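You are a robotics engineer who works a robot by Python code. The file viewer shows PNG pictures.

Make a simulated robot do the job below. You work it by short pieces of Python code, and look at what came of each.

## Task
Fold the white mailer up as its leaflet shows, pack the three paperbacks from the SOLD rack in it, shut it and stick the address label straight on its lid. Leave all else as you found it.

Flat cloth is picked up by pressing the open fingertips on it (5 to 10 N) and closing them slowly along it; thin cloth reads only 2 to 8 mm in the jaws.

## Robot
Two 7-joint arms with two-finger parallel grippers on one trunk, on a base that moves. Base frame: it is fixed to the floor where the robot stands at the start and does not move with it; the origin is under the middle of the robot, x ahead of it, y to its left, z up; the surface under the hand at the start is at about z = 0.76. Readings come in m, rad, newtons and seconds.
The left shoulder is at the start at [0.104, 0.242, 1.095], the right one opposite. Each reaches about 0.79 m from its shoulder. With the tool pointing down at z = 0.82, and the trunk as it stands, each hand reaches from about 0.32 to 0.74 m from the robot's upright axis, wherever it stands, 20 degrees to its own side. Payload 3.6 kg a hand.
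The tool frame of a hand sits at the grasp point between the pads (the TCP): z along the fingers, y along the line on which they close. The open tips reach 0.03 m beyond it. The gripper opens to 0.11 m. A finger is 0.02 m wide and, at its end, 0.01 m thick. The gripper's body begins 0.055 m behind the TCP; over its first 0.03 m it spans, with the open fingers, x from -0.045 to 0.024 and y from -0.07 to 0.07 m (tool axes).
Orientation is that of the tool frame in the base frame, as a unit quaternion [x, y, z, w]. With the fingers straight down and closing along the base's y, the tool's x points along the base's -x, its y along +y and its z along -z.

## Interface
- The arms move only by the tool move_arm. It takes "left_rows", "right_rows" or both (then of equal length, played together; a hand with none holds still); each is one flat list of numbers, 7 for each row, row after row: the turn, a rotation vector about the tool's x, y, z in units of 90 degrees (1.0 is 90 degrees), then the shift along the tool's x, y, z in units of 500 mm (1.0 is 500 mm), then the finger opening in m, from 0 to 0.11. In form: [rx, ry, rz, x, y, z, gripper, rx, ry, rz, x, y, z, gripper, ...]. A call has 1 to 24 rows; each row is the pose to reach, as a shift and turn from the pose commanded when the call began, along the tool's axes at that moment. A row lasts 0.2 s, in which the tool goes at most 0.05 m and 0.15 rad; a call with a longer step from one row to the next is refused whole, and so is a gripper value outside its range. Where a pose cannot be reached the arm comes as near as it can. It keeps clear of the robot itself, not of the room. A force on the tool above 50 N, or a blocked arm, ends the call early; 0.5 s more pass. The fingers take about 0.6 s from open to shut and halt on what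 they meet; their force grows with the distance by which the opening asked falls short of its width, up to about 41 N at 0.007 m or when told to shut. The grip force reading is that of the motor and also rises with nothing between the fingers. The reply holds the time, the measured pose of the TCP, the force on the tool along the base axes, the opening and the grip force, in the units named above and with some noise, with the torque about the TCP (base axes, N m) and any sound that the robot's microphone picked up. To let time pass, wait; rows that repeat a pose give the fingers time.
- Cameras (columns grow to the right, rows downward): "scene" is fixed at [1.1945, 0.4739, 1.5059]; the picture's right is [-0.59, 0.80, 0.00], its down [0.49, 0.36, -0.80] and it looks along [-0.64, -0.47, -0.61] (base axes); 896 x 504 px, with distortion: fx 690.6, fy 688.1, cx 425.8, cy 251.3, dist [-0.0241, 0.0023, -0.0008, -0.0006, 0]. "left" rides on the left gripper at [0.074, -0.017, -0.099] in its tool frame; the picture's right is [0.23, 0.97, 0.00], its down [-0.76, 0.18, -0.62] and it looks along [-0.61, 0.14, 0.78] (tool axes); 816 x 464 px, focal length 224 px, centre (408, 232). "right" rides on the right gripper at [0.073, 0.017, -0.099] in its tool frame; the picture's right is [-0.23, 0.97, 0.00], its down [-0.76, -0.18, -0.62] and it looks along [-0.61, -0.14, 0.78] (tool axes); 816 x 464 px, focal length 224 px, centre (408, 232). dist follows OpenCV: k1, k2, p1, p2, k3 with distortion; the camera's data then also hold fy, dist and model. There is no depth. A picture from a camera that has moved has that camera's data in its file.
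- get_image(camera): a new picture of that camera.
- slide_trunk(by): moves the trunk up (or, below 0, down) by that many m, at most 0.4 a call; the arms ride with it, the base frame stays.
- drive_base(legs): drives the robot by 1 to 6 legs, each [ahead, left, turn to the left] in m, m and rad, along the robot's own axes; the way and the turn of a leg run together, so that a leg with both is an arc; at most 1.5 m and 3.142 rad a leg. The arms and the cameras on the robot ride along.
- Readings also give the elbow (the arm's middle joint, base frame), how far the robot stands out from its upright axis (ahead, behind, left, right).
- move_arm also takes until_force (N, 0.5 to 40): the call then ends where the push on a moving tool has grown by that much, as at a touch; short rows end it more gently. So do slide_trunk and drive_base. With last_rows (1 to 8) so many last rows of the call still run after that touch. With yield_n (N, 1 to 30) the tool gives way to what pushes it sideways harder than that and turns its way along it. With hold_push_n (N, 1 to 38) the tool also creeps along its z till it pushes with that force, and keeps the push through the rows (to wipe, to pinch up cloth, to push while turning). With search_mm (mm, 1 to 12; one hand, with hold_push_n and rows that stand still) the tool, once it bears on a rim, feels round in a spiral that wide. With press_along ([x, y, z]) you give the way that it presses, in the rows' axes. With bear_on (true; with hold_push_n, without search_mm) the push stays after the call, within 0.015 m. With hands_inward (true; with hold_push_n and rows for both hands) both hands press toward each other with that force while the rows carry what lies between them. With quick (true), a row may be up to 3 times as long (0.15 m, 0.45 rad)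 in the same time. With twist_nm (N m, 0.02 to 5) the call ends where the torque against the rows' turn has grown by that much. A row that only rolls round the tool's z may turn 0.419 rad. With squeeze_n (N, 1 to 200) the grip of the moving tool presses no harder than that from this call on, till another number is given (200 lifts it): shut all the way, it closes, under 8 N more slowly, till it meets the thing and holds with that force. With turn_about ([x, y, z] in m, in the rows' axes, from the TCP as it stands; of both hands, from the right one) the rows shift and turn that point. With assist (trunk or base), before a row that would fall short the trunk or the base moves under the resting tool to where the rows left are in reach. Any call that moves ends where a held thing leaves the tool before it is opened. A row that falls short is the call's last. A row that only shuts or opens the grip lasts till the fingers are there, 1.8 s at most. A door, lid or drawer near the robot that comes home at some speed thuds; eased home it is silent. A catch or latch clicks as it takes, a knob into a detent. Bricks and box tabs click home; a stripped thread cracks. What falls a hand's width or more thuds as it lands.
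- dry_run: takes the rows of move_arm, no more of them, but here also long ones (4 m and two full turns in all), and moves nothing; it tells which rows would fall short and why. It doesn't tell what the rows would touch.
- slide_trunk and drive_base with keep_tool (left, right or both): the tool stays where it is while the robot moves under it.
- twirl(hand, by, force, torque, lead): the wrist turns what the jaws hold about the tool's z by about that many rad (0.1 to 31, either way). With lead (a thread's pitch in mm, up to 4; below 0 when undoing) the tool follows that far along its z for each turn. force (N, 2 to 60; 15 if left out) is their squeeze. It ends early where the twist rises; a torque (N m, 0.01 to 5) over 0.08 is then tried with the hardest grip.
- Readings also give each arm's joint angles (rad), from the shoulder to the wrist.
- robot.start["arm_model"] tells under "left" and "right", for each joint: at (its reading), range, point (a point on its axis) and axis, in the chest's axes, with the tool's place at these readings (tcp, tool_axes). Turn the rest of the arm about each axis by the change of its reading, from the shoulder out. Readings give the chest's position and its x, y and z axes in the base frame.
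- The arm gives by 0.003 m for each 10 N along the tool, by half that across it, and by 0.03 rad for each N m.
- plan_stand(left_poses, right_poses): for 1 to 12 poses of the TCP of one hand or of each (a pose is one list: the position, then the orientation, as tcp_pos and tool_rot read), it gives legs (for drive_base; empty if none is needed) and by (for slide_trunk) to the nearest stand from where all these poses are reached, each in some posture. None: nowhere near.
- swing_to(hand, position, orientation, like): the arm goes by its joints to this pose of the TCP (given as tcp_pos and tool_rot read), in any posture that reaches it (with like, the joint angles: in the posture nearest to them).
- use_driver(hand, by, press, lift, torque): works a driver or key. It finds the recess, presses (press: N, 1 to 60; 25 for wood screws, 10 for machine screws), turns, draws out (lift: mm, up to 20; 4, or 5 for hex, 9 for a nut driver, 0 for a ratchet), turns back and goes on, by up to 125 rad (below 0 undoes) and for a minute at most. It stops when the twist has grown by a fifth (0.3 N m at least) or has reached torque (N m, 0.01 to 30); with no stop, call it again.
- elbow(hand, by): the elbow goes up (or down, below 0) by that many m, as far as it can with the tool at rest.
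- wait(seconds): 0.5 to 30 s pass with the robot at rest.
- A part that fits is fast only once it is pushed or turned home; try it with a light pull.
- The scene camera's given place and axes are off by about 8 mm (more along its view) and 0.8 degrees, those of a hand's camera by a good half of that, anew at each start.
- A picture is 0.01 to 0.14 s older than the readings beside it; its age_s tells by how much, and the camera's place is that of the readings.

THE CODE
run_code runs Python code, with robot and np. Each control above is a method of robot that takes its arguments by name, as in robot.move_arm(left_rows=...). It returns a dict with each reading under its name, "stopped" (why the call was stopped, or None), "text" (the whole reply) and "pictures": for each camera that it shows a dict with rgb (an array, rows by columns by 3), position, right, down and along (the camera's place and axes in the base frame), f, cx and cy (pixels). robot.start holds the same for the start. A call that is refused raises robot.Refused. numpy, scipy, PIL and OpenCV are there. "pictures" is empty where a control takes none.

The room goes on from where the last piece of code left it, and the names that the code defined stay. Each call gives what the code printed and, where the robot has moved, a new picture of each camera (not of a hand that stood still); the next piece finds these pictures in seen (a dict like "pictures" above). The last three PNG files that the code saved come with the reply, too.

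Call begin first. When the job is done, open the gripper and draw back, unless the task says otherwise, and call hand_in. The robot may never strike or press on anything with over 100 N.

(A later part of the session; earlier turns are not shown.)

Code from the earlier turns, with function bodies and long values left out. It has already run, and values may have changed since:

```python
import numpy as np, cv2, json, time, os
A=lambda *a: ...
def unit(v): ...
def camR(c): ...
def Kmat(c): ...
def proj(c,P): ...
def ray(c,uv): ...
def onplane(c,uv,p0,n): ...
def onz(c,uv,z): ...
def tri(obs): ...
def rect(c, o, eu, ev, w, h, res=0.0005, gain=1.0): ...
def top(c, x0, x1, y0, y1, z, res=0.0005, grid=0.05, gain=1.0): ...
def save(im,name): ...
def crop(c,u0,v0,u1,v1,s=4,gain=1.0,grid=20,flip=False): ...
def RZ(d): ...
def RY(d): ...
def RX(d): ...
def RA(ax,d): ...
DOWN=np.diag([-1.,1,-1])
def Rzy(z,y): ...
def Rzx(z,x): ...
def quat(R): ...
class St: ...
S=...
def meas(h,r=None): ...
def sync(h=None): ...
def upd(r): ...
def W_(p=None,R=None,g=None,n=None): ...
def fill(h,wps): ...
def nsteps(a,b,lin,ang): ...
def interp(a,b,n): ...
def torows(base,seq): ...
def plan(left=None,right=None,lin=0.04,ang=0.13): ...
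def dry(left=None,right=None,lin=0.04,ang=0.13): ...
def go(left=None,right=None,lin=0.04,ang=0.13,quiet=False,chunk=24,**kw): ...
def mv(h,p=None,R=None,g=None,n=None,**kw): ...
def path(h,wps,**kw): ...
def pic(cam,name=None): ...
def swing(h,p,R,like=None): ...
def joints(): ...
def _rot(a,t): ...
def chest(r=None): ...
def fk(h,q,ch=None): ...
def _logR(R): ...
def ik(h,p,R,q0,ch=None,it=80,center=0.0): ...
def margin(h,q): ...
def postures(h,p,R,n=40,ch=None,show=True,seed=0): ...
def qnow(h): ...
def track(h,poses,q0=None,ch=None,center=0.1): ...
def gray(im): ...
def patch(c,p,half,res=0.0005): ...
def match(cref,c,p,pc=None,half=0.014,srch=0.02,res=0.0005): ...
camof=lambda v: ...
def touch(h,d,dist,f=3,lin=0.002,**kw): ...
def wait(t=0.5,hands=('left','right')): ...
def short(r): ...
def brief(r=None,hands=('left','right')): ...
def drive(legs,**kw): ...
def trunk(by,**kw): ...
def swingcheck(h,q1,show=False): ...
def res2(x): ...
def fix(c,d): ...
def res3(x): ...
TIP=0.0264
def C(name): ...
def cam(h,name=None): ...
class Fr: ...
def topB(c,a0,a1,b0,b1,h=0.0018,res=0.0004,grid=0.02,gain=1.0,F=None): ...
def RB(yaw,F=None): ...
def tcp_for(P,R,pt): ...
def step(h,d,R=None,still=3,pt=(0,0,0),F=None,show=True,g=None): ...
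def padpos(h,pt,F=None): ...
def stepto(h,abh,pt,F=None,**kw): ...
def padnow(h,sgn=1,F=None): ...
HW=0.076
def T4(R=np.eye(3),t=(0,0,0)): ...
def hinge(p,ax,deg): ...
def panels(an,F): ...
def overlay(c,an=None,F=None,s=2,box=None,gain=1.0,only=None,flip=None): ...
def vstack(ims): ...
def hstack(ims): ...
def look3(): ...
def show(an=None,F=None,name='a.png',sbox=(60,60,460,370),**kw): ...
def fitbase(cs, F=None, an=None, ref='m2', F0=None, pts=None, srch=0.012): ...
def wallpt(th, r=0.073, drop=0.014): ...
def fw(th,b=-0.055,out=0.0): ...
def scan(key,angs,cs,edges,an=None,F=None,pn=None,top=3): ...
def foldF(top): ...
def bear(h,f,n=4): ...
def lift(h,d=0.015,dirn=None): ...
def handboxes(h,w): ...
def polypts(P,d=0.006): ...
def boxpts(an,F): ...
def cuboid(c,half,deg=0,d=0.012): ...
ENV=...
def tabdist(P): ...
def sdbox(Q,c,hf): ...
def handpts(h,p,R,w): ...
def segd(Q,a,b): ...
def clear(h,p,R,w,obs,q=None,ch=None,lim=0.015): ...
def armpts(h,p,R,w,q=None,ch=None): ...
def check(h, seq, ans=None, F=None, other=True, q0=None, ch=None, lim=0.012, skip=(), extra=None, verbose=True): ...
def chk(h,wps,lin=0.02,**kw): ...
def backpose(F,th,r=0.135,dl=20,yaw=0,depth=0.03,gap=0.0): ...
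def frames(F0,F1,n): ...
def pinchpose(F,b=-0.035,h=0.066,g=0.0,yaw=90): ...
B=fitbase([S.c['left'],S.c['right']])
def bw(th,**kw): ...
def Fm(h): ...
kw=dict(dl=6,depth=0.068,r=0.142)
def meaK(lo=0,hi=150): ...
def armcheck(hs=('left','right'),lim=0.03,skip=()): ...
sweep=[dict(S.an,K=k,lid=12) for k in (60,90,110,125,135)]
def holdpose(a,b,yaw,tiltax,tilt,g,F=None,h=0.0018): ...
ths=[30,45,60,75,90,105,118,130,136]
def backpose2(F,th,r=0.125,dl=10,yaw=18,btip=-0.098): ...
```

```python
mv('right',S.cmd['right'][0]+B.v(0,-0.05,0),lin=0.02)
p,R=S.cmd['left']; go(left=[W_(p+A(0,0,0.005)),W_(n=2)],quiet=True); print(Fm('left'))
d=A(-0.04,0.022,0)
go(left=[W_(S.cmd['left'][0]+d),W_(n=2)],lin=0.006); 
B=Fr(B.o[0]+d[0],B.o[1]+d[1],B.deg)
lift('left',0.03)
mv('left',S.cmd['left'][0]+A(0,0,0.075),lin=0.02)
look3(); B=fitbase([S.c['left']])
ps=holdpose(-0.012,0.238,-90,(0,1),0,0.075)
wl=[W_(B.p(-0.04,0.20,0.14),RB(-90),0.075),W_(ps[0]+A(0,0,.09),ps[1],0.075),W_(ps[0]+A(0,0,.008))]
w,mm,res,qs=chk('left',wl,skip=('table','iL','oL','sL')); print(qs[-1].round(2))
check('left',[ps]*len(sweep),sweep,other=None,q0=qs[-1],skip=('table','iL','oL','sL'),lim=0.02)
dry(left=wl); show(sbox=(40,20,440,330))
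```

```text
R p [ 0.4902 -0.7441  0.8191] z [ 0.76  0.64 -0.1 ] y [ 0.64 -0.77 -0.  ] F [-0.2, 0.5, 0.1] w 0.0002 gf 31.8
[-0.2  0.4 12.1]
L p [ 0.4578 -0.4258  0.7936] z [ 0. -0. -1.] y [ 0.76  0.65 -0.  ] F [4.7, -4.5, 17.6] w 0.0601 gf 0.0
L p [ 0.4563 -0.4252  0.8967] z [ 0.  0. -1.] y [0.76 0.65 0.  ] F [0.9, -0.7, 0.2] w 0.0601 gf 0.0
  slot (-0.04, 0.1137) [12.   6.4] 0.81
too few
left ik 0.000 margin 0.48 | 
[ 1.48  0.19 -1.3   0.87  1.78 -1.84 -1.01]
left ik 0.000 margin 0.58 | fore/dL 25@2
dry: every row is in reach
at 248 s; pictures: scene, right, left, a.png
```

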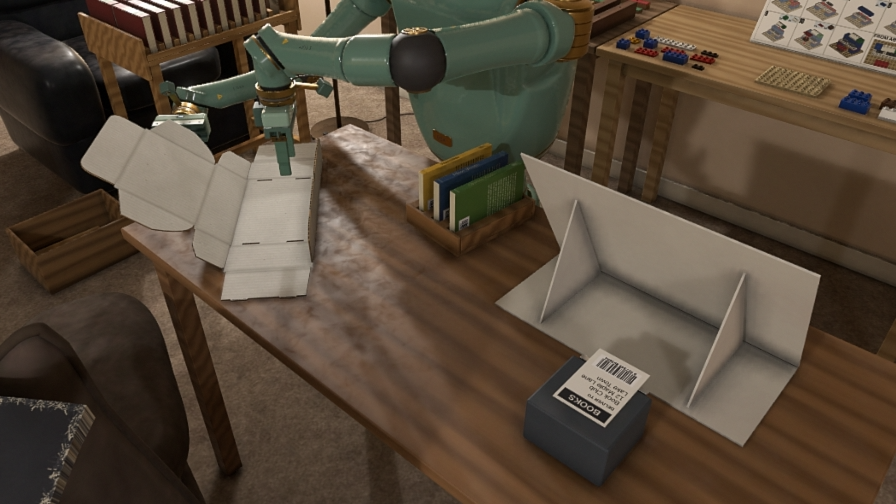

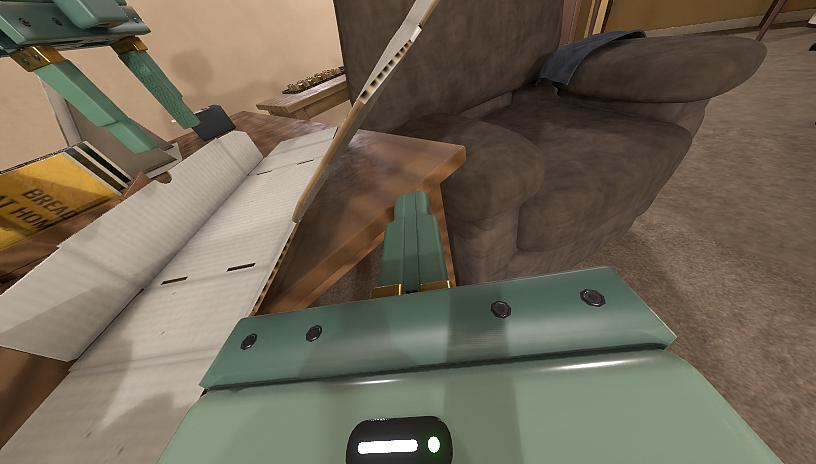

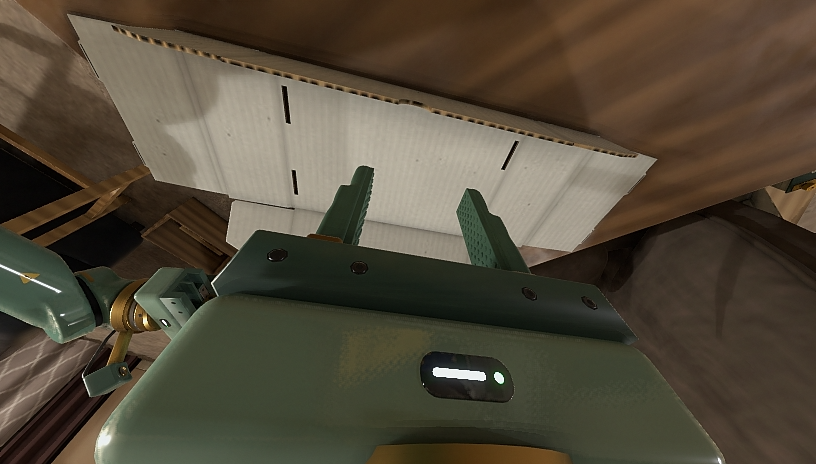

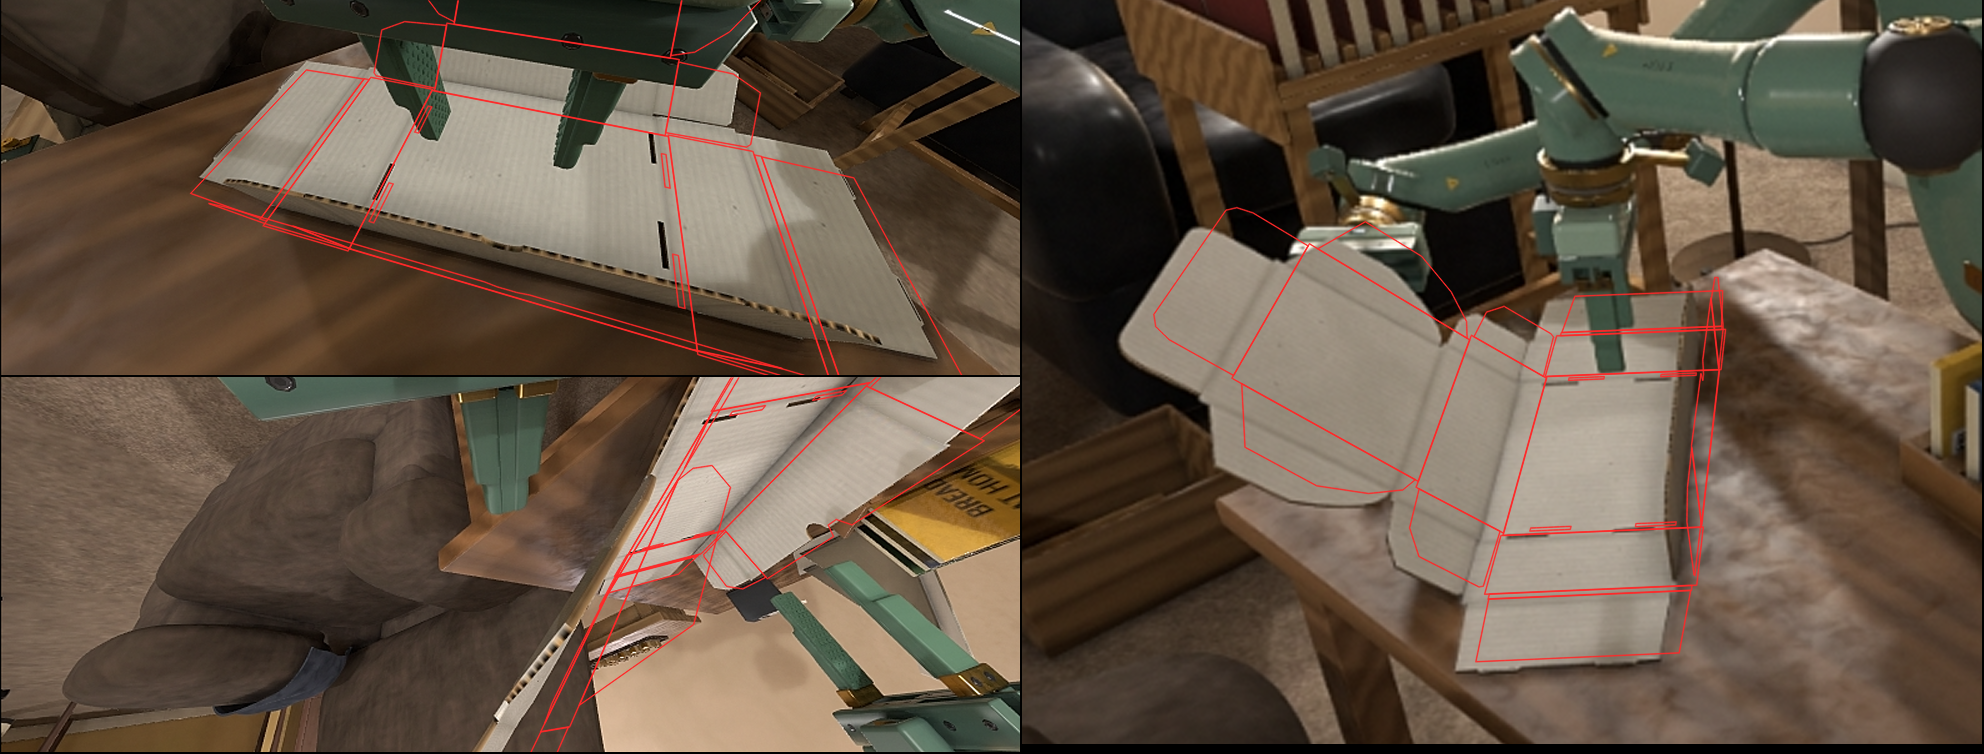

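```python
o=B.p(0.014,0.006); B=Fr(o[0],o[1],B.deg)
B=fitbase([S.c['left']])
ps=holdpose(-0.012,0.238,-90,(0,1),0,0.075)
wl=[W_(B.p(-0.04,0.20,0.14),RB(-90),0.075),W_(ps[0]+A(0,0,.09),ps[1],0.075),W_(ps[0]+A(0,0,.008))]
w,mm,res,qs=chk('left',wl,skip=('table','iL','oL','sL')); print(qs[-1].round(2))
r=dry(left=wl)
if 'every row' in r['text'] and not res:
    go(left=wl,lin=0.02); touch('left',(0,0,-1),0.02,f=4); bear('left',32)
    meaK(25,55); B=fitbase([S.c['left']]); armcheck(); show(sbox=(40,20,440,330))
```

```text
slot (-0.04, 0.1137) [1.2 0.4] 0.95
  slot (-0.04, -0.1137) [6.  2.4] 0.96
  slot (0.04, -0.1137) [6. 4.] 0.96
base [ 0.4692 -0.4563  0.7646] -48.49868446308398
left ik 0.000 margin 0.48 | 
[ 1.49  0.12 -1.25  0.71  1.74 -1.83 -1.08]
dry: every row is in reach
L p [ 0.6411 -0.2894  0.8014] z [-0.  0. -1.] y [ 0.67 -0.75 -0.  ] F [-1.2, -0.5, 0.2] w 0.0749 gf 0.1
L p [ 0.641  -0.2903  0.7938] z [ 0.  0. -1.] y [ 0.67 -0.75  0.  ] F [0.3, -1.6, 2.6] w 0.0749 gf 0.1
    stopped in row 6 (left hand): the force on the tool changed by as much as was asked; the commanded pose now lies on the row's line, as far along as the tool got
L p [ 0.6408 -0.2903  0.7934] z [ 0.01  0.   -1.  ] y [ 0.67 -0.75  0.  ] F [-2.7, 1.6, 32.4] w 0.0749 gf 0.1
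   K cam 0 [(44.5, 93), (33.0, 24), (25.0, 17)]
   K cam 1 [(34.5, 198), (32.5, 179), (27.5, 119)]
   K cam 2 [(36.5, 299), (40.0, 285)]
   lid cam 0 [(0.5, 74), (-3.5, 60), (-20.0, 59)]
   lid cam 1 [(1.5, 175), (-7.0, 123), (39.0, 102)]
   lid cam 2 [(2.5, 294), (15.5, 51), (-11.0, 39)]
   dR cam 0 [(-20.0, 10), (59.0, 2), (52.0, 2)]
   dR cam 1 [(7.0, 152), (52.0, 41), (59.0, 37)]
   dR cam 2 [(14.0, 159), (59.0, 117), (51.0, 116)]
{'K': 35.5, 'lid': 2.0, 'dR': 7.0}
too few
  left [ 1.5   0.09 -1.32  0.64  1.76 -1.76 -1.13] fin-/iL 28, fin+/iL 28, fin-/table 29, fin+/table 29
  right [ 0.58  0.63 -0.07  1.1   2.48 -1.32  1.92]
at 255 s; pictures: scene, left, a.png
```

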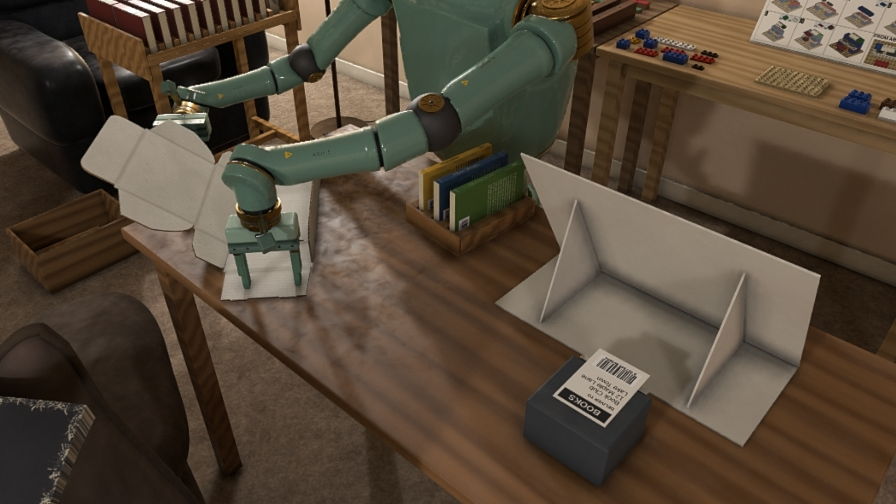

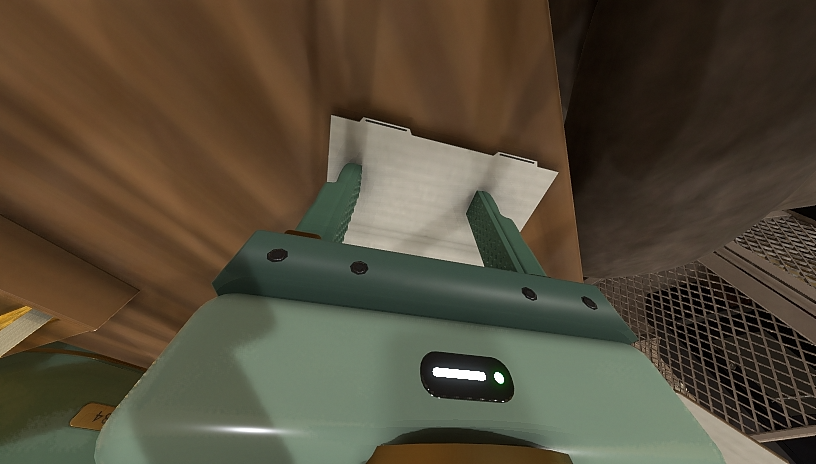

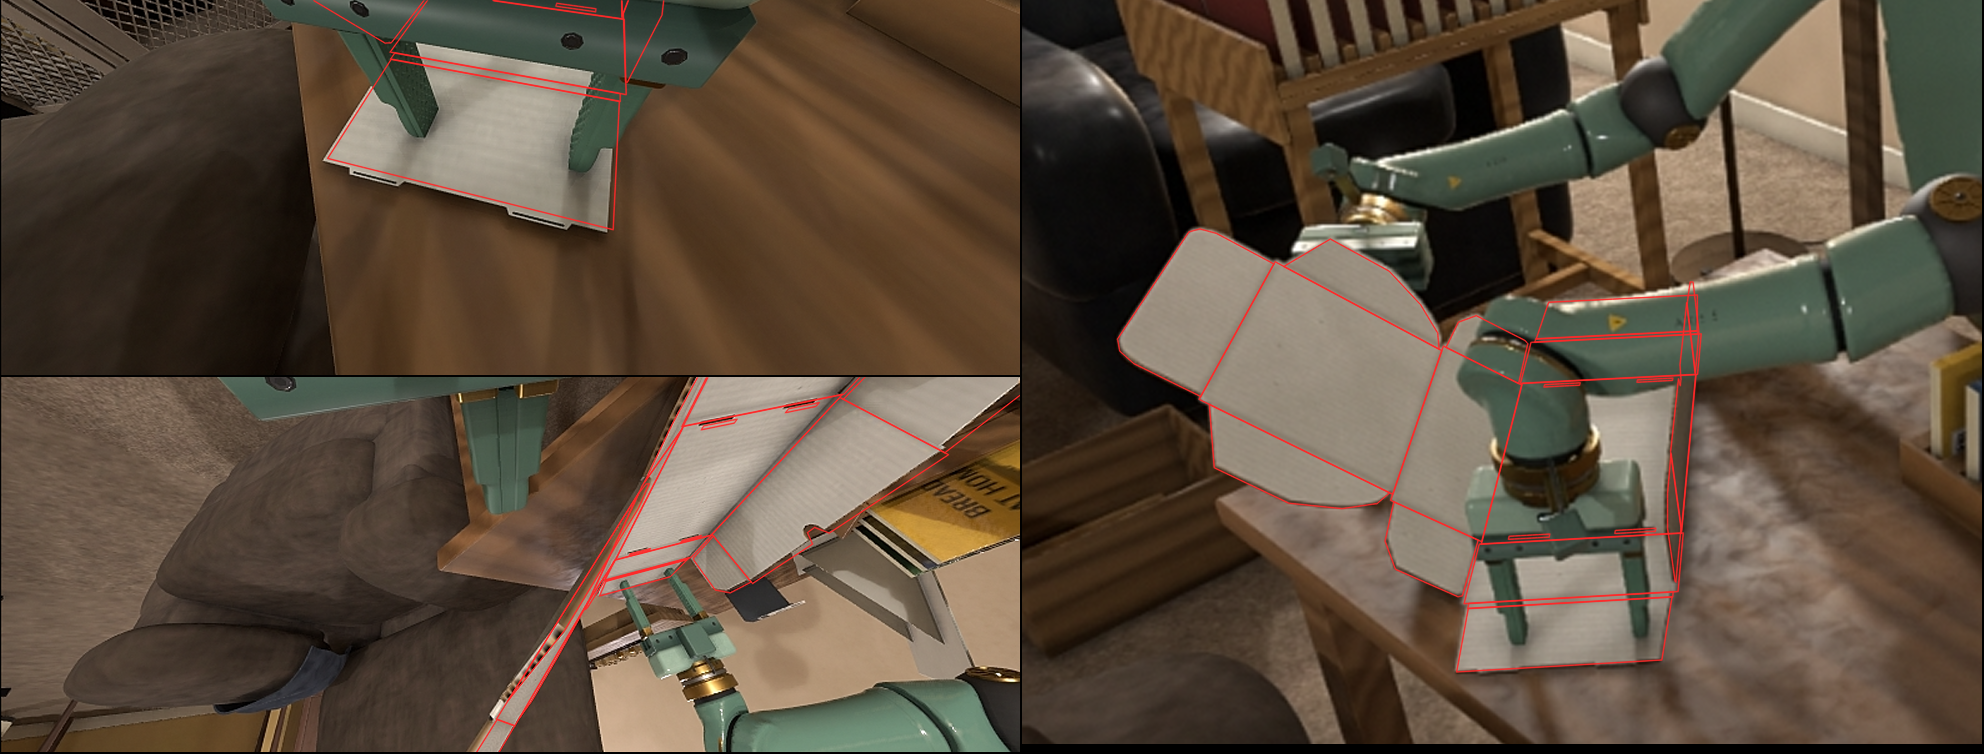

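```python
def bw2(t): return W_(*backpose2(B,t,yaw=15,dl=np.interp(t,[45,90,130],[0,8,20])))
w0=bw2(29)
wps=[W_(w0['p']+B.v(0,-0.04,0),w0['R']),w0]
w,mm,res,qs=chk('right',wps)
ths=[30,45,60,75,90,105,118,130,138]
check('right',[(bw2(t)['p'],bw2(t)['R'],0) for t in ths],[dict(S.an,K=max(t,36)-(4 if t>60 else 0),lid=10 if t>60 else 1) for t in ths],q0=qs[-1],skip=('lid',),lim=0.02)
go(right=wps,lin=0.015)
for ths_ in ((36,44,52,60),(68,76,84,92),(98,104,110,115)):
    go(right=[bw2(t) for t in ths_]+[W_(n=4)],lin=0.01,quiet=True); print(ths_[-1],Fm('right'),Fm('left'))
    if S.bad: break
meaK(90,130); armcheck(); show(sbox=(100,20,500,330))
```

```text
right ik 0.000 margin 0.40 | 
right ik 0.000 margin 0.43 | tip-/dR 3@4, fin-/dR 3@2, tip+/dR 10@8, rail/dR 11@2, fin+/dR 15@1
R p [ 0.5114 -0.6871  0.8141] z [0.55 0.83 0.01] y [ 0.83 -0.55  0.  ] F [-0.3, 0.3, -0.7] w 0.0002 gf 31.9
60 [ 0.7  0.1 -0.5] [-4.1 -0.9 31.5]
92 [ 1.8  0.7 -0.9] [-4.2 -1.  31.7]
115 [ 2.  -0.5 -0.3] [-3.8 -0.5 31.5]
   K cam 0 [(110.0, 98), (93.5, 69), (91.0, 69)]
   K cam 1 [(110.5, 96), (113.0, 87), (99.0, 73)]
   K cam 2 [(110.5, 159), (106.0, 127), (129.5, 119)]
   lid cam 0 [(-14.0, 33), (33.0, 16), (-5.0, 12)]
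   lid cam 1 [(-20.0, 109), (9.5, 73), (-15.0, 51)]
   lid cam 2 [(8.5, 163), (-20.0, 100), (18.0, 98)]
   dR cam 0 [(27.0, 23), (-1.0, 20), (6.0, 19)]
   dR cam 1 [(24.0, 67), (-2.0, 34), (40.0, 12)]
   dR cam 2 [(-1.0, 111), (24.0, 95), (45.0, 64)]
{'K': 110.5, 'lid': 8.5, 'dR': 24.0}
  left [ 1.5   0.1  -1.32  0.65  1.76 -1.77 -1.12] motor/dL 21, fore/dL 22, wrist/dL 25, fin-/iL 28, fin+/iL 28, fin-/table 29, fin+/table 29
  right [ 0.32  0.6  -0.02  1.95  2.08 -1.34  2.54] fin-/dR 10, fin-/lid 17, fin+/dR 21, fin+/lid 22, rail/dR 22
at 265 s; pictures: scene, right, a.png
```

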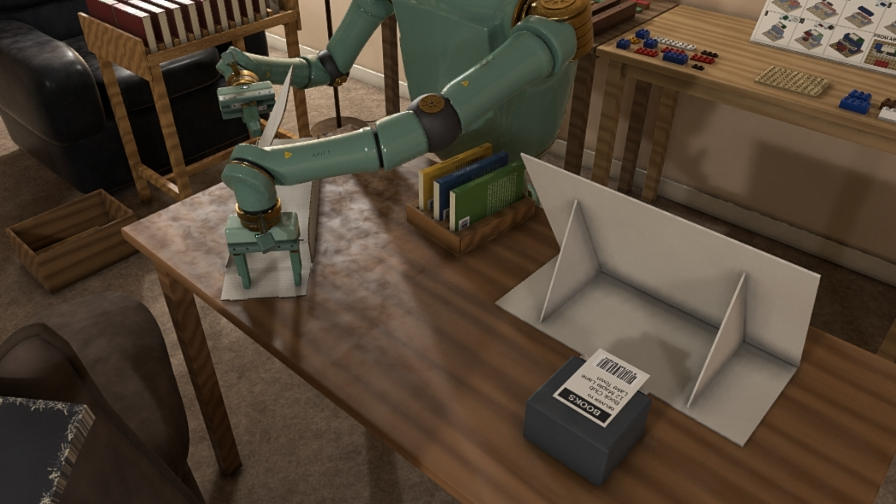

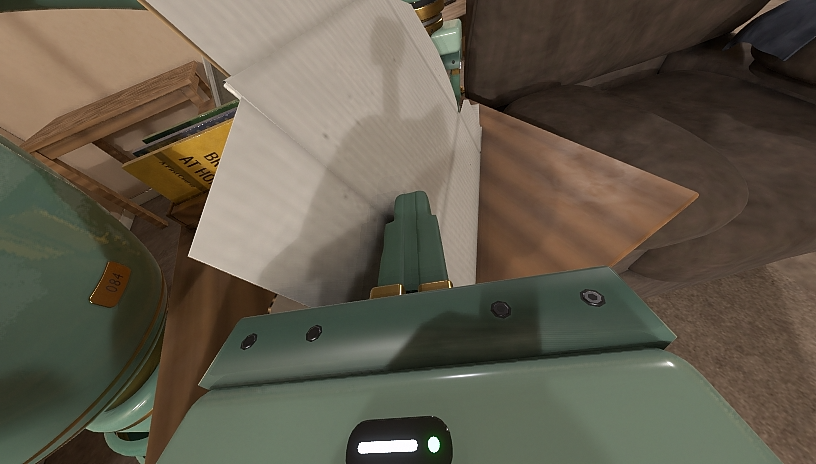

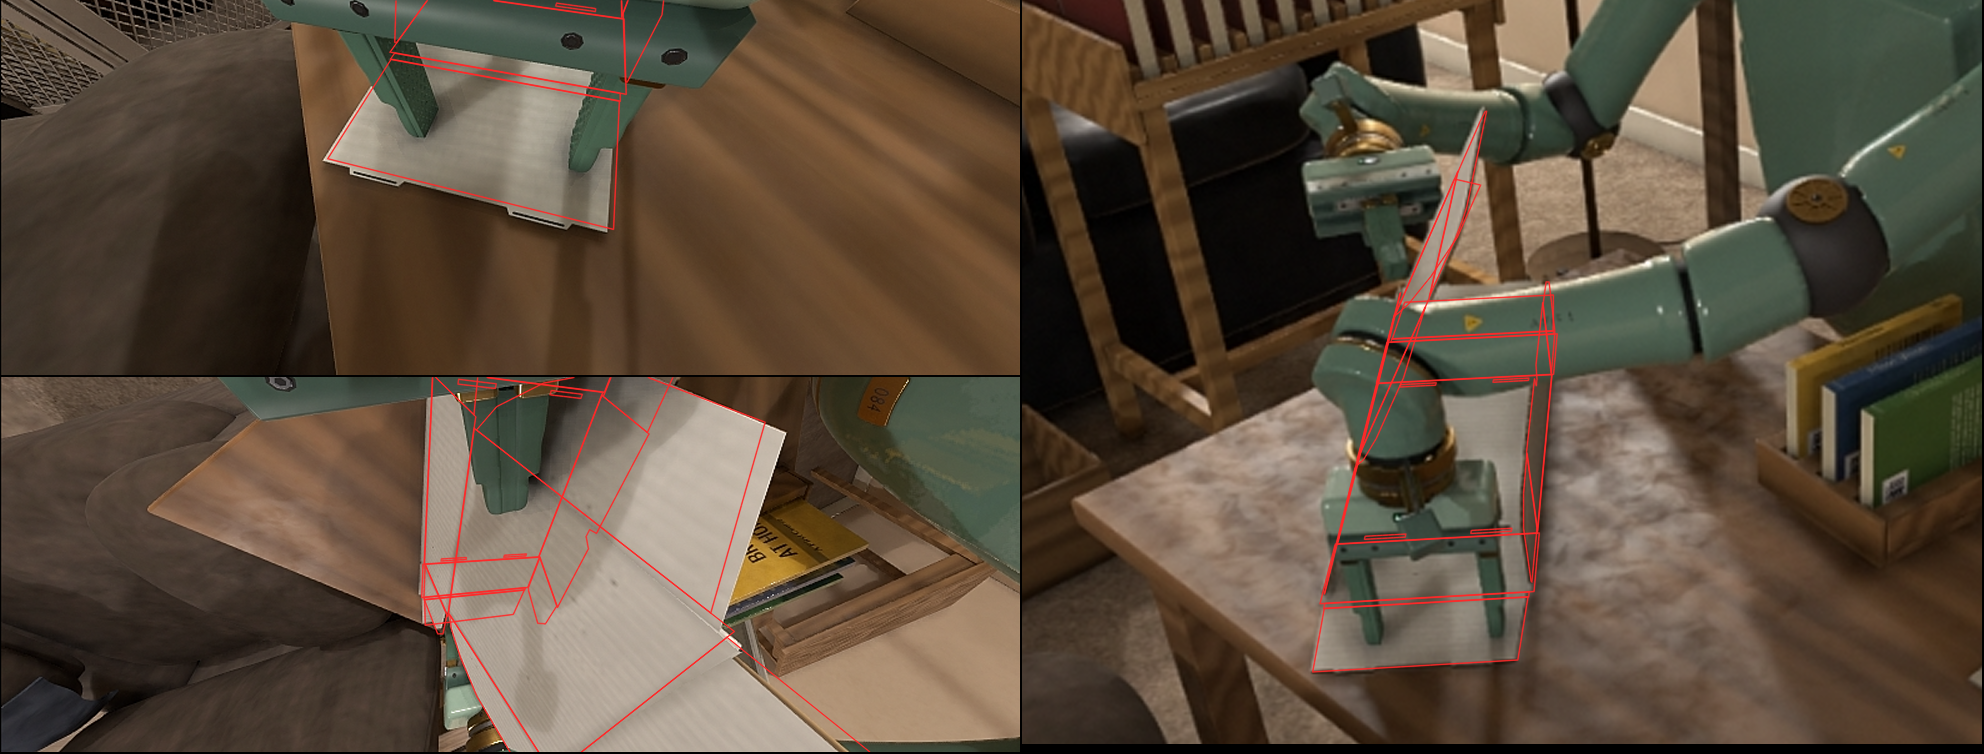

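```python
def foldK(top,start=115):
    go(right=[bw2(t) for t in np.r_[np.arange(start,top,5),top]]+[W_(n=4)],lin=0.01,quiet=True); print(top,Fm('right'),Fm('left'))
    meaK(110,140); armcheck()
    go(right=[bw2(t) for t in (120,110,100,90,78)]+[W_(n=4)],lin=0.012)
    S.an['dR']=8; meaK(70,105); show(sbox=(100,20,500,330))
S.an['dR']=8
foldK(131)
```

```text
131 [ 1.2 -1.2  1.3] [-3.3 -0.3 31.1]
   K cam 0 [(110.0, 89), (120.5, 30), (132.5, 29)]
   K cam 1 [(123.0, 113), (129.0, 91), (112.0, 52)]
   K cam 2 [(119.0, 159), (124.5, 157), (138.0, 121)]
   lid cam 0 [(10.0, 15), (32.0, 14), (-2.5, 13)]
   lid cam 1 [(11.5, 89), (-20.0, 58), (16.0, 48)]
   lid cam 2 [(10.5, 160), (17.5, 107), (-6.0, 95)]
   dR cam 0 [(-5.0, 24), (-20.0, 17), (-13.0, 16)]
   dR cam 1 [(13.0, 65), (37.0, 37), (-20.0, 33)]
   dR cam 2 [(10.0, 100), (-17.0, 85), (-4.0, 80)]
{'K': 123.0, 'lid': 11.5, 'dR': 10.0}
  left [ 1.5   0.09 -1.32  0.64  1.76 -1.77 -1.13] motor/dL 20, wrist/dL 25, fin-/iL 28, fin+/iL 28, fin-/table 29, fin+/table 29, fore/dL 39
  right [ 0.26  0.61 -0.04  2.06  1.95 -1.32  2.64] fin-/dR 6, fin+/dR 17, rail/dR 18, fin-/lid 19, fin+/lid 21, motor/dR 29
R p [ 0.46   -0.6284  0.8867] z [ 0.55  0.83 -0.1 ] y [ 0.83 -0.55  0.  ] F [0.5, -0.3, -1.2] w 0.0002 gf 32.6
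   K cam 0 [(81.0, 68), (93.5, 63), (91.0, 61)]
   K cam 1 [(70.0, 120), (72.5, 93), (86.0, 93)]
   K cam 2 [(87.0, 230), (104.0, 76), (97.5, 59)]
   lid cam 0 [(19.5, 27), (-16.0, 21), (-9.5, 20)]
   lid cam 1 [(-15.0, 117), (2.5, 60), (-20.0, 39)]
   lid cam 2 [(3.5, 231), (27.5, 88), (-6.0, 84)]
   dR cam 0 [(59.0, 25), (-20.0, 4), (21.0, 3)]
   dR cam 1 [(2.0, 51), (37.0, 19), (46.0, 19)]
   dR cam 2 [(10.0, 122), (36.0, 62), (-13.0, 47)]
{'K': 86.5, 'lid': 3.5, 'dR': 9.0}
at 271 s; pictures: scene, right, a.png
```

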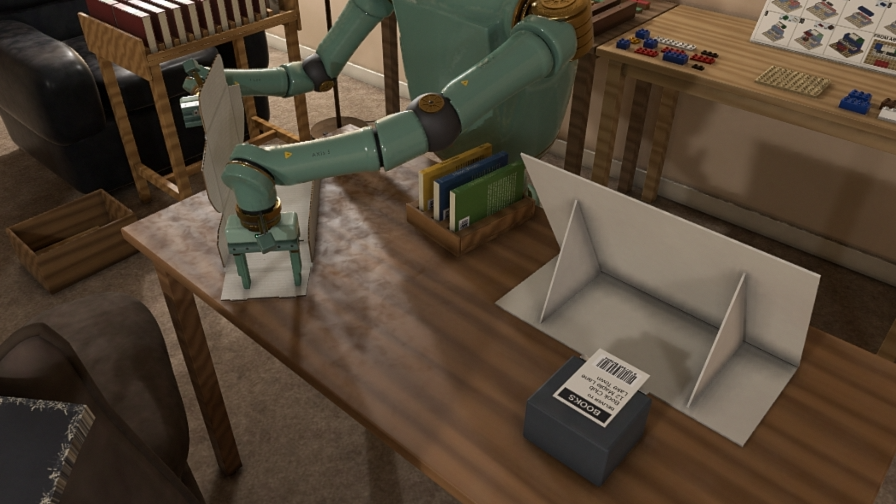

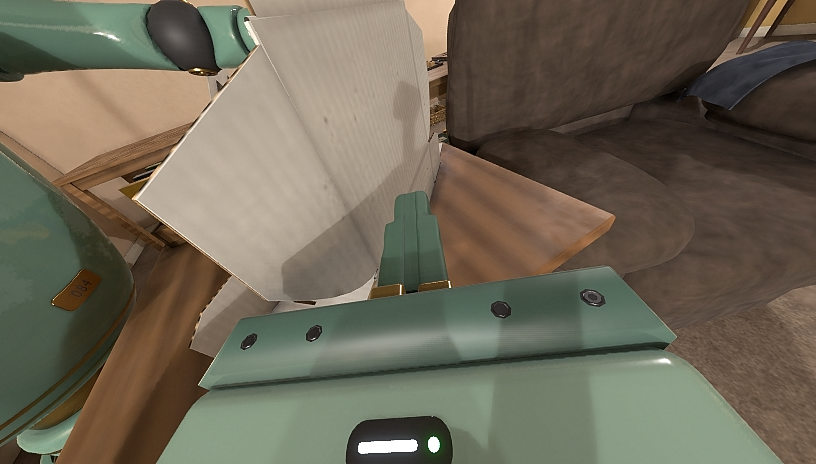

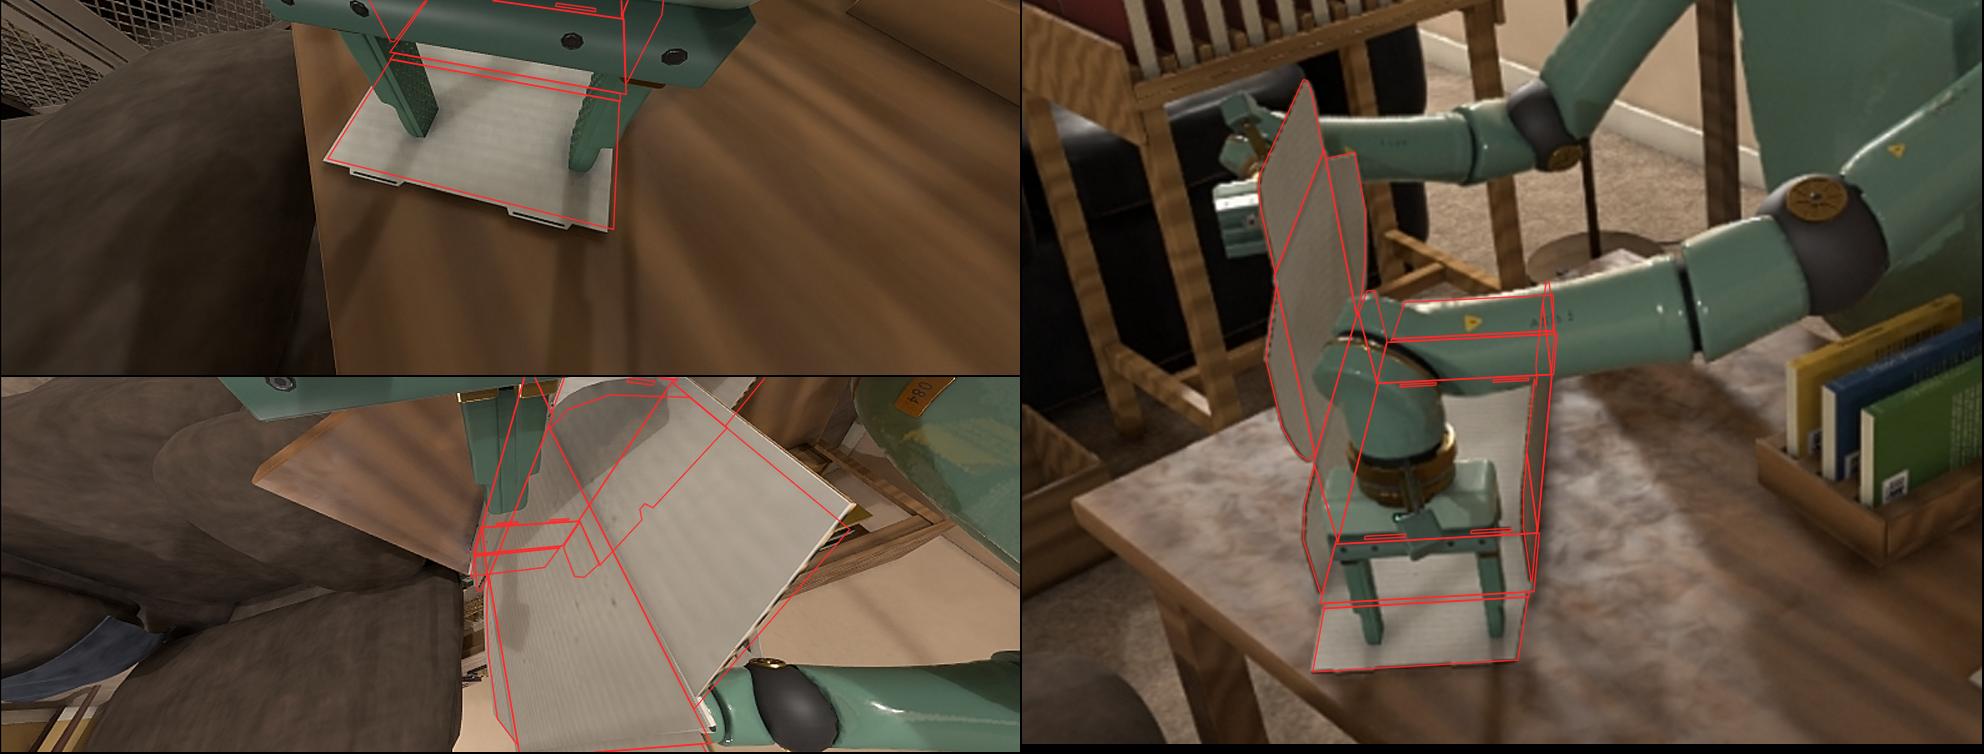

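```python
go(right=[bw2(t) for t in (90,100,110)],lin=0.012,quiet=True)
foldK(133)
def earpose(F,w,s,ph,R,r=0.052,h=0.014,gap=0.0,an=None):
    # w: 'F' or 'K'; s: +1 left, -1 right; ph: the ear's angle; R: tool axes in the mailer's frame
    q=-1 if w=='F' else 1; t=np.radians(ph)
    rad=A(-q*np.sin(t),s*np.cos(t),0); out=A(q*np.cos(t),s*np.sin(t),0)
    pts=np.array([[sx*.01,sy*.0095,0] for sx in(1,-1) for sy in(1,-1)]+[[sx*.0105,sy*.017,-.0264] for sx in(1,-1) for sy in(1,-1)]+[[sx*.0105,sy*.017,-.055] for sx in(1,-1) for sy in(1,-1)])@R.T
    ext=-(pts@out).min(); low=-pts[:4,2].min()
    tip=A(q*HW,s*.117,h+low)+rad*r+out*(ext+0.001+gap); Rw=F.R@R
    return F.p(*tip)-Rw[:,2]*TIP,Rw,0.0
def Rear(s,yaw,tout,tfront=0):
    # yaw about the tool, then leaning outward and toward the front
    return RA((0,1,0),-tfront)@RA((1,0,0),-s*tout)@RZ(yaw)@DOWN
phs=[-8,0,20,40,60,80,100,115,131]
def tryear(h,w,s,Rf,F=None,an=None,q0=None,**kw):
    F=F or B; an=an or S.an; key='e'+w+('L' if s>0 else 'R')
    seq=[earpose(F,w,s,p,Rf(p),**kw) for p in phs]
    if q0 is None: q0=track(h,plan(**{h:[W_(seq[0][0]+A(0,0,.05),seq[0][1]),W_(*seq[0])]})[h])[2][-1]
    w_,mm,res,qs=check(h,seq,[dict(an,**{key:max(p,0)}) for p in phs],F,q0=q0,skip=[(b,key) for b in('tip+','tip-','fin+','fin-')],lim=0.012)
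    return qs
for yaw0,yaw1,t0,t1 in [(90,90,45,45),(90,45,45,30),(90,20,45,15),(60,10,45,15),(90,0,45,10)]:
    print('K',yaw0,yaw1,t0,t1,end=' ')
    qs=tryear('right','K',-1,lambda p:Rear(-1,np.interp(p,[50,131],[yaw0,yaw1]),np.interp(p,[70,131],[t0,t1]),np.interp(p,[60,131],[0,8])))
for yaw in (90,45,0):
    print('F',yaw,end=' '); qs=tryear('right','F',-1,lambda p:Rear(-1,yaw,0),an=dict(S.an,eKR=91)); print(qs[0].round(2))
```

```text
133 [1.7 0.2 0. ] [-3.5 -0.8 31.4]
   K cam 0 [(110.0, 84), (133.0, 29), (120.5, 29)]
   K cam 1 [(125.5, 115), (132.0, 93), (129.5, 91)]
   K cam 2 [(120.5, 161), (138.0, 124)]
   lid cam 0 [(5.5, 15), (28.5, 13), (-5.5, 12)]
   lid cam 1 [(11.0, 91), (17.0, 64), (-20.0, 35)]
   lid cam 2 [(9.5, 156), (38.5, 117), (3.5, 97)]
   dR cam 0 [(-10.0, 21), (-20.0, 15), (17.0, 9)]
   dR cam 1 [(11.0, 66), (40.0, 36), (-20.0, 34)]
   dR cam 2 [(7.0, 97), (-2.0, 72), (53.0, 63)]
{'K': 125.5, 'lid': 10.5, 'dR': 7.0}
  left [ 1.5   0.09 -1.32  0.64  1.76 -1.77 -1.13] motor/dL 20, wrist/dL 25, fin-/iL 28, fin+/iL 28, fin-/table 29, fin+/table 29
  right [ 0.24  0.61 -0.06  2.07  1.94 -1.3   2.62] fin-/dR 3, rail/dR 14, fin+/dR 14, fin-/lid 16, fin+/lid 18, motor/dR 24
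R p [ 0.4594 -0.6289  0.8878] z [ 0.55  0.83 -0.1 ] y [ 0.83 -0.55 -0.  ] F [0.6, -0.5, -0.2] w 0.0002 gf 31.7
   K cam 0 [(81.0, 72), (93.5, 67), (91.0, 66)]
   K cam 1 [(70.0, 138), (95.5, 101), (92.0, 80)]
   K cam 2 [(95.0, 165), (92.5, 146), (80.5, 113)]
   lid cam 0 [(7.0, 29), (-13.0, 18), (-19.5, 18)]
   lid cam 1 [(3.5, 83), (-6.0, 69), (14.5, 29)]
   lid cam 2 [(3.0, 187), (-18.0, 95), (39.5, 84)]
   dR cam 0 [(32.0, 36), (-11.0, 2), (-20.0, 2)]
   dR cam 1 [(41.0, 48), (-3.0, 43), (23.0, 15)]
   dR cam 2 [(11.0, 96), (44.0, 89), (-9.0, 26)]
{'K': 95.0, 'lid': 3.5, 'dR': 42.0}
K 90 90 45 45 right ik 0.000 margin 0.33 | motor/dR -13@8, rail/dR -5@8, body/dR -5@8, wrist/dR 4@8, fin-/dR 9@8
K 90 45 45 30 right ik 0.000 margin 0.32 | wrist/dR -25@8, body/dR -17@8, motor/dR -15@8, rail/dR -11@8, fore/dR -8@8, fin-/dR 4@8, motor/lid 6@8
K 90 20 45 15 right ik 0.000 margin 0.33 | wrist/dR -28@8, body/dR -18@8, fore/dR -18@8, motor/dR -15@7, rail/dR -11@8, motor/lid 3@8, fin-/dR 8@7, fore/lid 9@8, fore/tuck 10@8
K 60 10 45 15 right ik 0.000 margin 0.33 | wrist/dR -28@8, body/dR -18@8, fore/dR -18@8, motor/dR -15@7, rail/dR -10@8, motor/lid 5@8, fore/lid 9@8, fore/tuck 11@8, fin-/dR 11@7, wrist/lid 12@8
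K 90 0 45 10 right ik 0.000 margin 0.33 | wrist/dR -33@7, fore/dR -19@8, body/dR -18@7, motor/dR -15@7, rail/dR -7@7, fore/lid 0@8, fore/tuck 0@8, motor/lid 4@8, wrist/tuck 8@8, wrist/lid 9@8, fin-/dR 10@7
F 90 right ik 0.000 margin 0.18 | body/dR -17@5, rail/dR -10@5, wrist/dR -6@6, fore/dR -3@7, fin-/eKR 3@7, fore/tuck 9@8, tip-/eKR 11@7, fore/lid 12@8
[ 1.46  0.76 -1.66  2.34  1.75 -1.83  1.25]
F 45 right ik 0.000 margin 0.17 | body/dR -17@6, rail/dR -8@7, wrist/dR -6@5, fore/dR -3@7, fin-/eKR 1@7, tip-/eKR 6@7, fore/tuck 10@8, fore/lid 12@8
[ 1.48  0.75 -1.69  2.34  1.74 -1.81  2.04]
F 0 right ik 0.000 margin 0.18 | wrist/dR -9@6, fore/dR -2@7, motor/dR -0@5, body/dR 3@7, fin-/eKR 8@7, fore/tuck 8@8, fin+/eKR 8@7, tip-/eKR 9@7, tip+/eKR 9@7, fore/lid 11@8
[ 1.59  0.76 -1.8   2.33  1.72 -1.69  2.77]
at 278 s; pictures: scene, right, a.png
```

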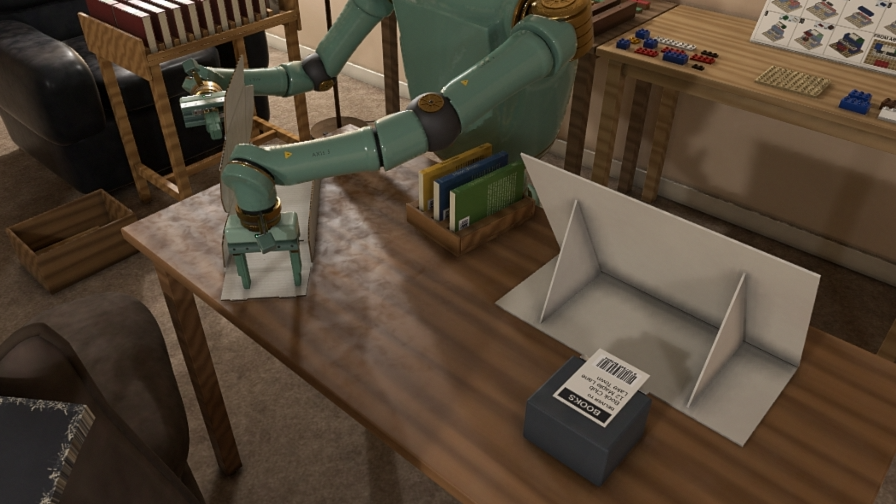

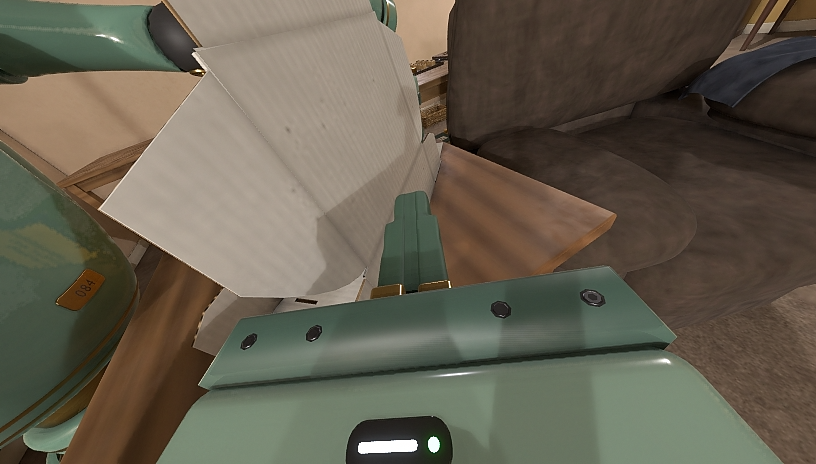

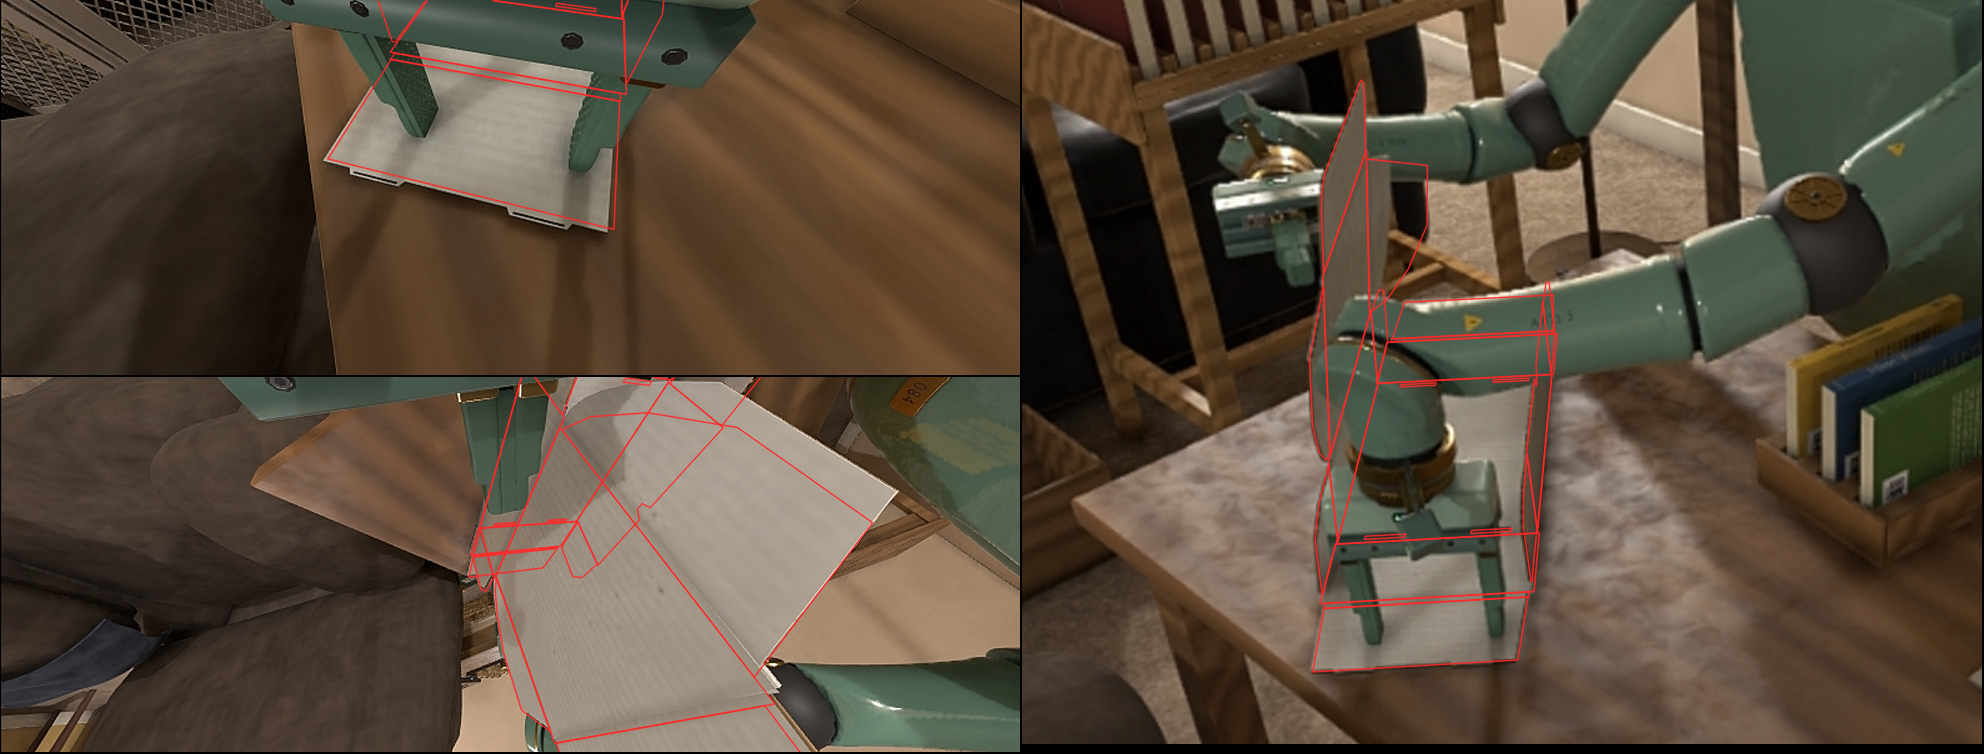

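```python
S.an.update(K=94.5,lid=3.5,dR=9)
def frontpush(F,th,r=0.15,dl=12,yaw=-8,btip=-0.15):
    t=np.radians(th); rad=A(np.cos(t),0,np.sin(t)); nb=A(np.sin(t),0,-np.cos(t))
    z=RZ(yaw)@A(0,np.cos(np.radians(dl)),-np.sin(np.radians(dl))); R=Rzx(z,A(0,0,1))
    ext=0.01*(abs(R[:,0]@nb)+abs(R[:,1]@nb))
    tip=A(HW,btip,0.0009)+rad*r-nb*(ext+0.001); Rw=F.R@R
    return W_(F.p(*tip)-Rw[:,2]*TIP,Rw,0.0)
wps=[W_(S.cmd['right'][0]+B.v(0.01,-0.10,0)),frontpush(B,106,btip=-0.195),frontpush(B,106)]
w,mm,res,qs=chk('right',wps)
ths=[100,90,80,70,60,50]
check('right',[(frontpush(B,t)['p'],frontpush(B,t)['R'],0) for t in ths],[dict(S.an,K=min(t+8,94),lid=-5,dR=-10) for t in ths],q0=qs[-1])
r=dry(right=wps)
```

```text
right ik 0.000 margin 0.16 | 
right ik 0.000 margin 0.21 | tip+/dR -3@2, tip-/dR 2@5, fin+/dR 3@2
dry: every row is in reach
at 278 s; pictures: scene
```

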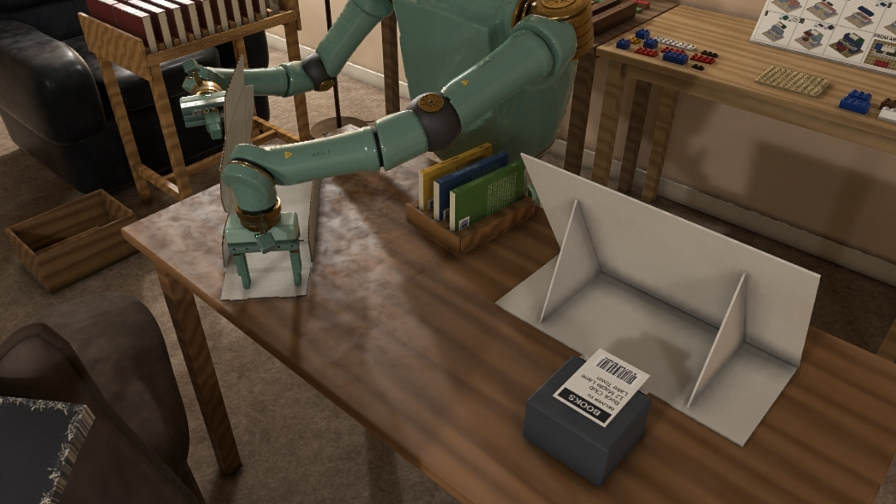

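```python
def measLid(ref=False):
    look3(); cs=[S.c['scene'],S.c['right']]
    best=None; Ks=np.arange(70,104,1.)
    tot=np.arange(70,115,0.5); an=dict(S.an)
    o=scan('K',np.arange(70,105,0.5),cs,[('eKL',2),('eKL',3),('eKL',4),('eKR',2),('eKR',3),('eKR',4)],top=2)
    an['lid']=3; o=scan('K',np.arange(60,110,0.5),cs,[('tuck',0),('tuck',3),('tuck',6),('dL',3),('dL',4)],an=an,top=2)
def pushback(to,hold=1.0):
    go(right=[frontpush(B,t) for t in np.r_[np.arange(100,to,-8),to]]+[W_(n=3)],lin=0.012,quiet=True); print(to,Fm('right'))
    wait(hold,()); print(Fm('right')); c=cam('scene'); 
    go(right=[frontpush(B,t) for t in np.r_[np.arange(to+10,104,10),106]]+[W_(n=4)],lin=0.015,quiet=True)
    measLid(); return c
go(right=wps,lin=0.02)
measLid()
c=pushback(65)
S.an['K']=90; show(sbox=(100,20,500,330)); save(crop(c,100,20,500,330,2),'b.png')
```

```text
R p [ 0.3506 -0.5852  0.9103] z [ 0.82  0.54 -0.2 ] y [ 0.55 -0.83 -0.  ] F [-0.3, -0.4, -0.4] w 0.0002 gf 31.6
   K cam 0 [(95.0, 166), (92.5, 156)]
   K cam 1 [(94.5, 146), (100.5, 97)]
   K cam 0 [(95.0, 205), (70.5, 108)]
   K cam 1 [(95.0, 116), (84.5, 83)]
65 [-0.4  0.1 -0.2]
[-0.3  0.2  0.3]
   K cam 0 [(74.5, 243), (86.0, 111)]
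   K cam 1 [(73.5, 177), (103.5, 98)]
   K cam 0 [(72.0, 253), (97.0, 107)]
   K cam 1 [(71.5, 115), (103.5, 66)]
at 288 s; pictures: scene, right, a.png, b.png
```

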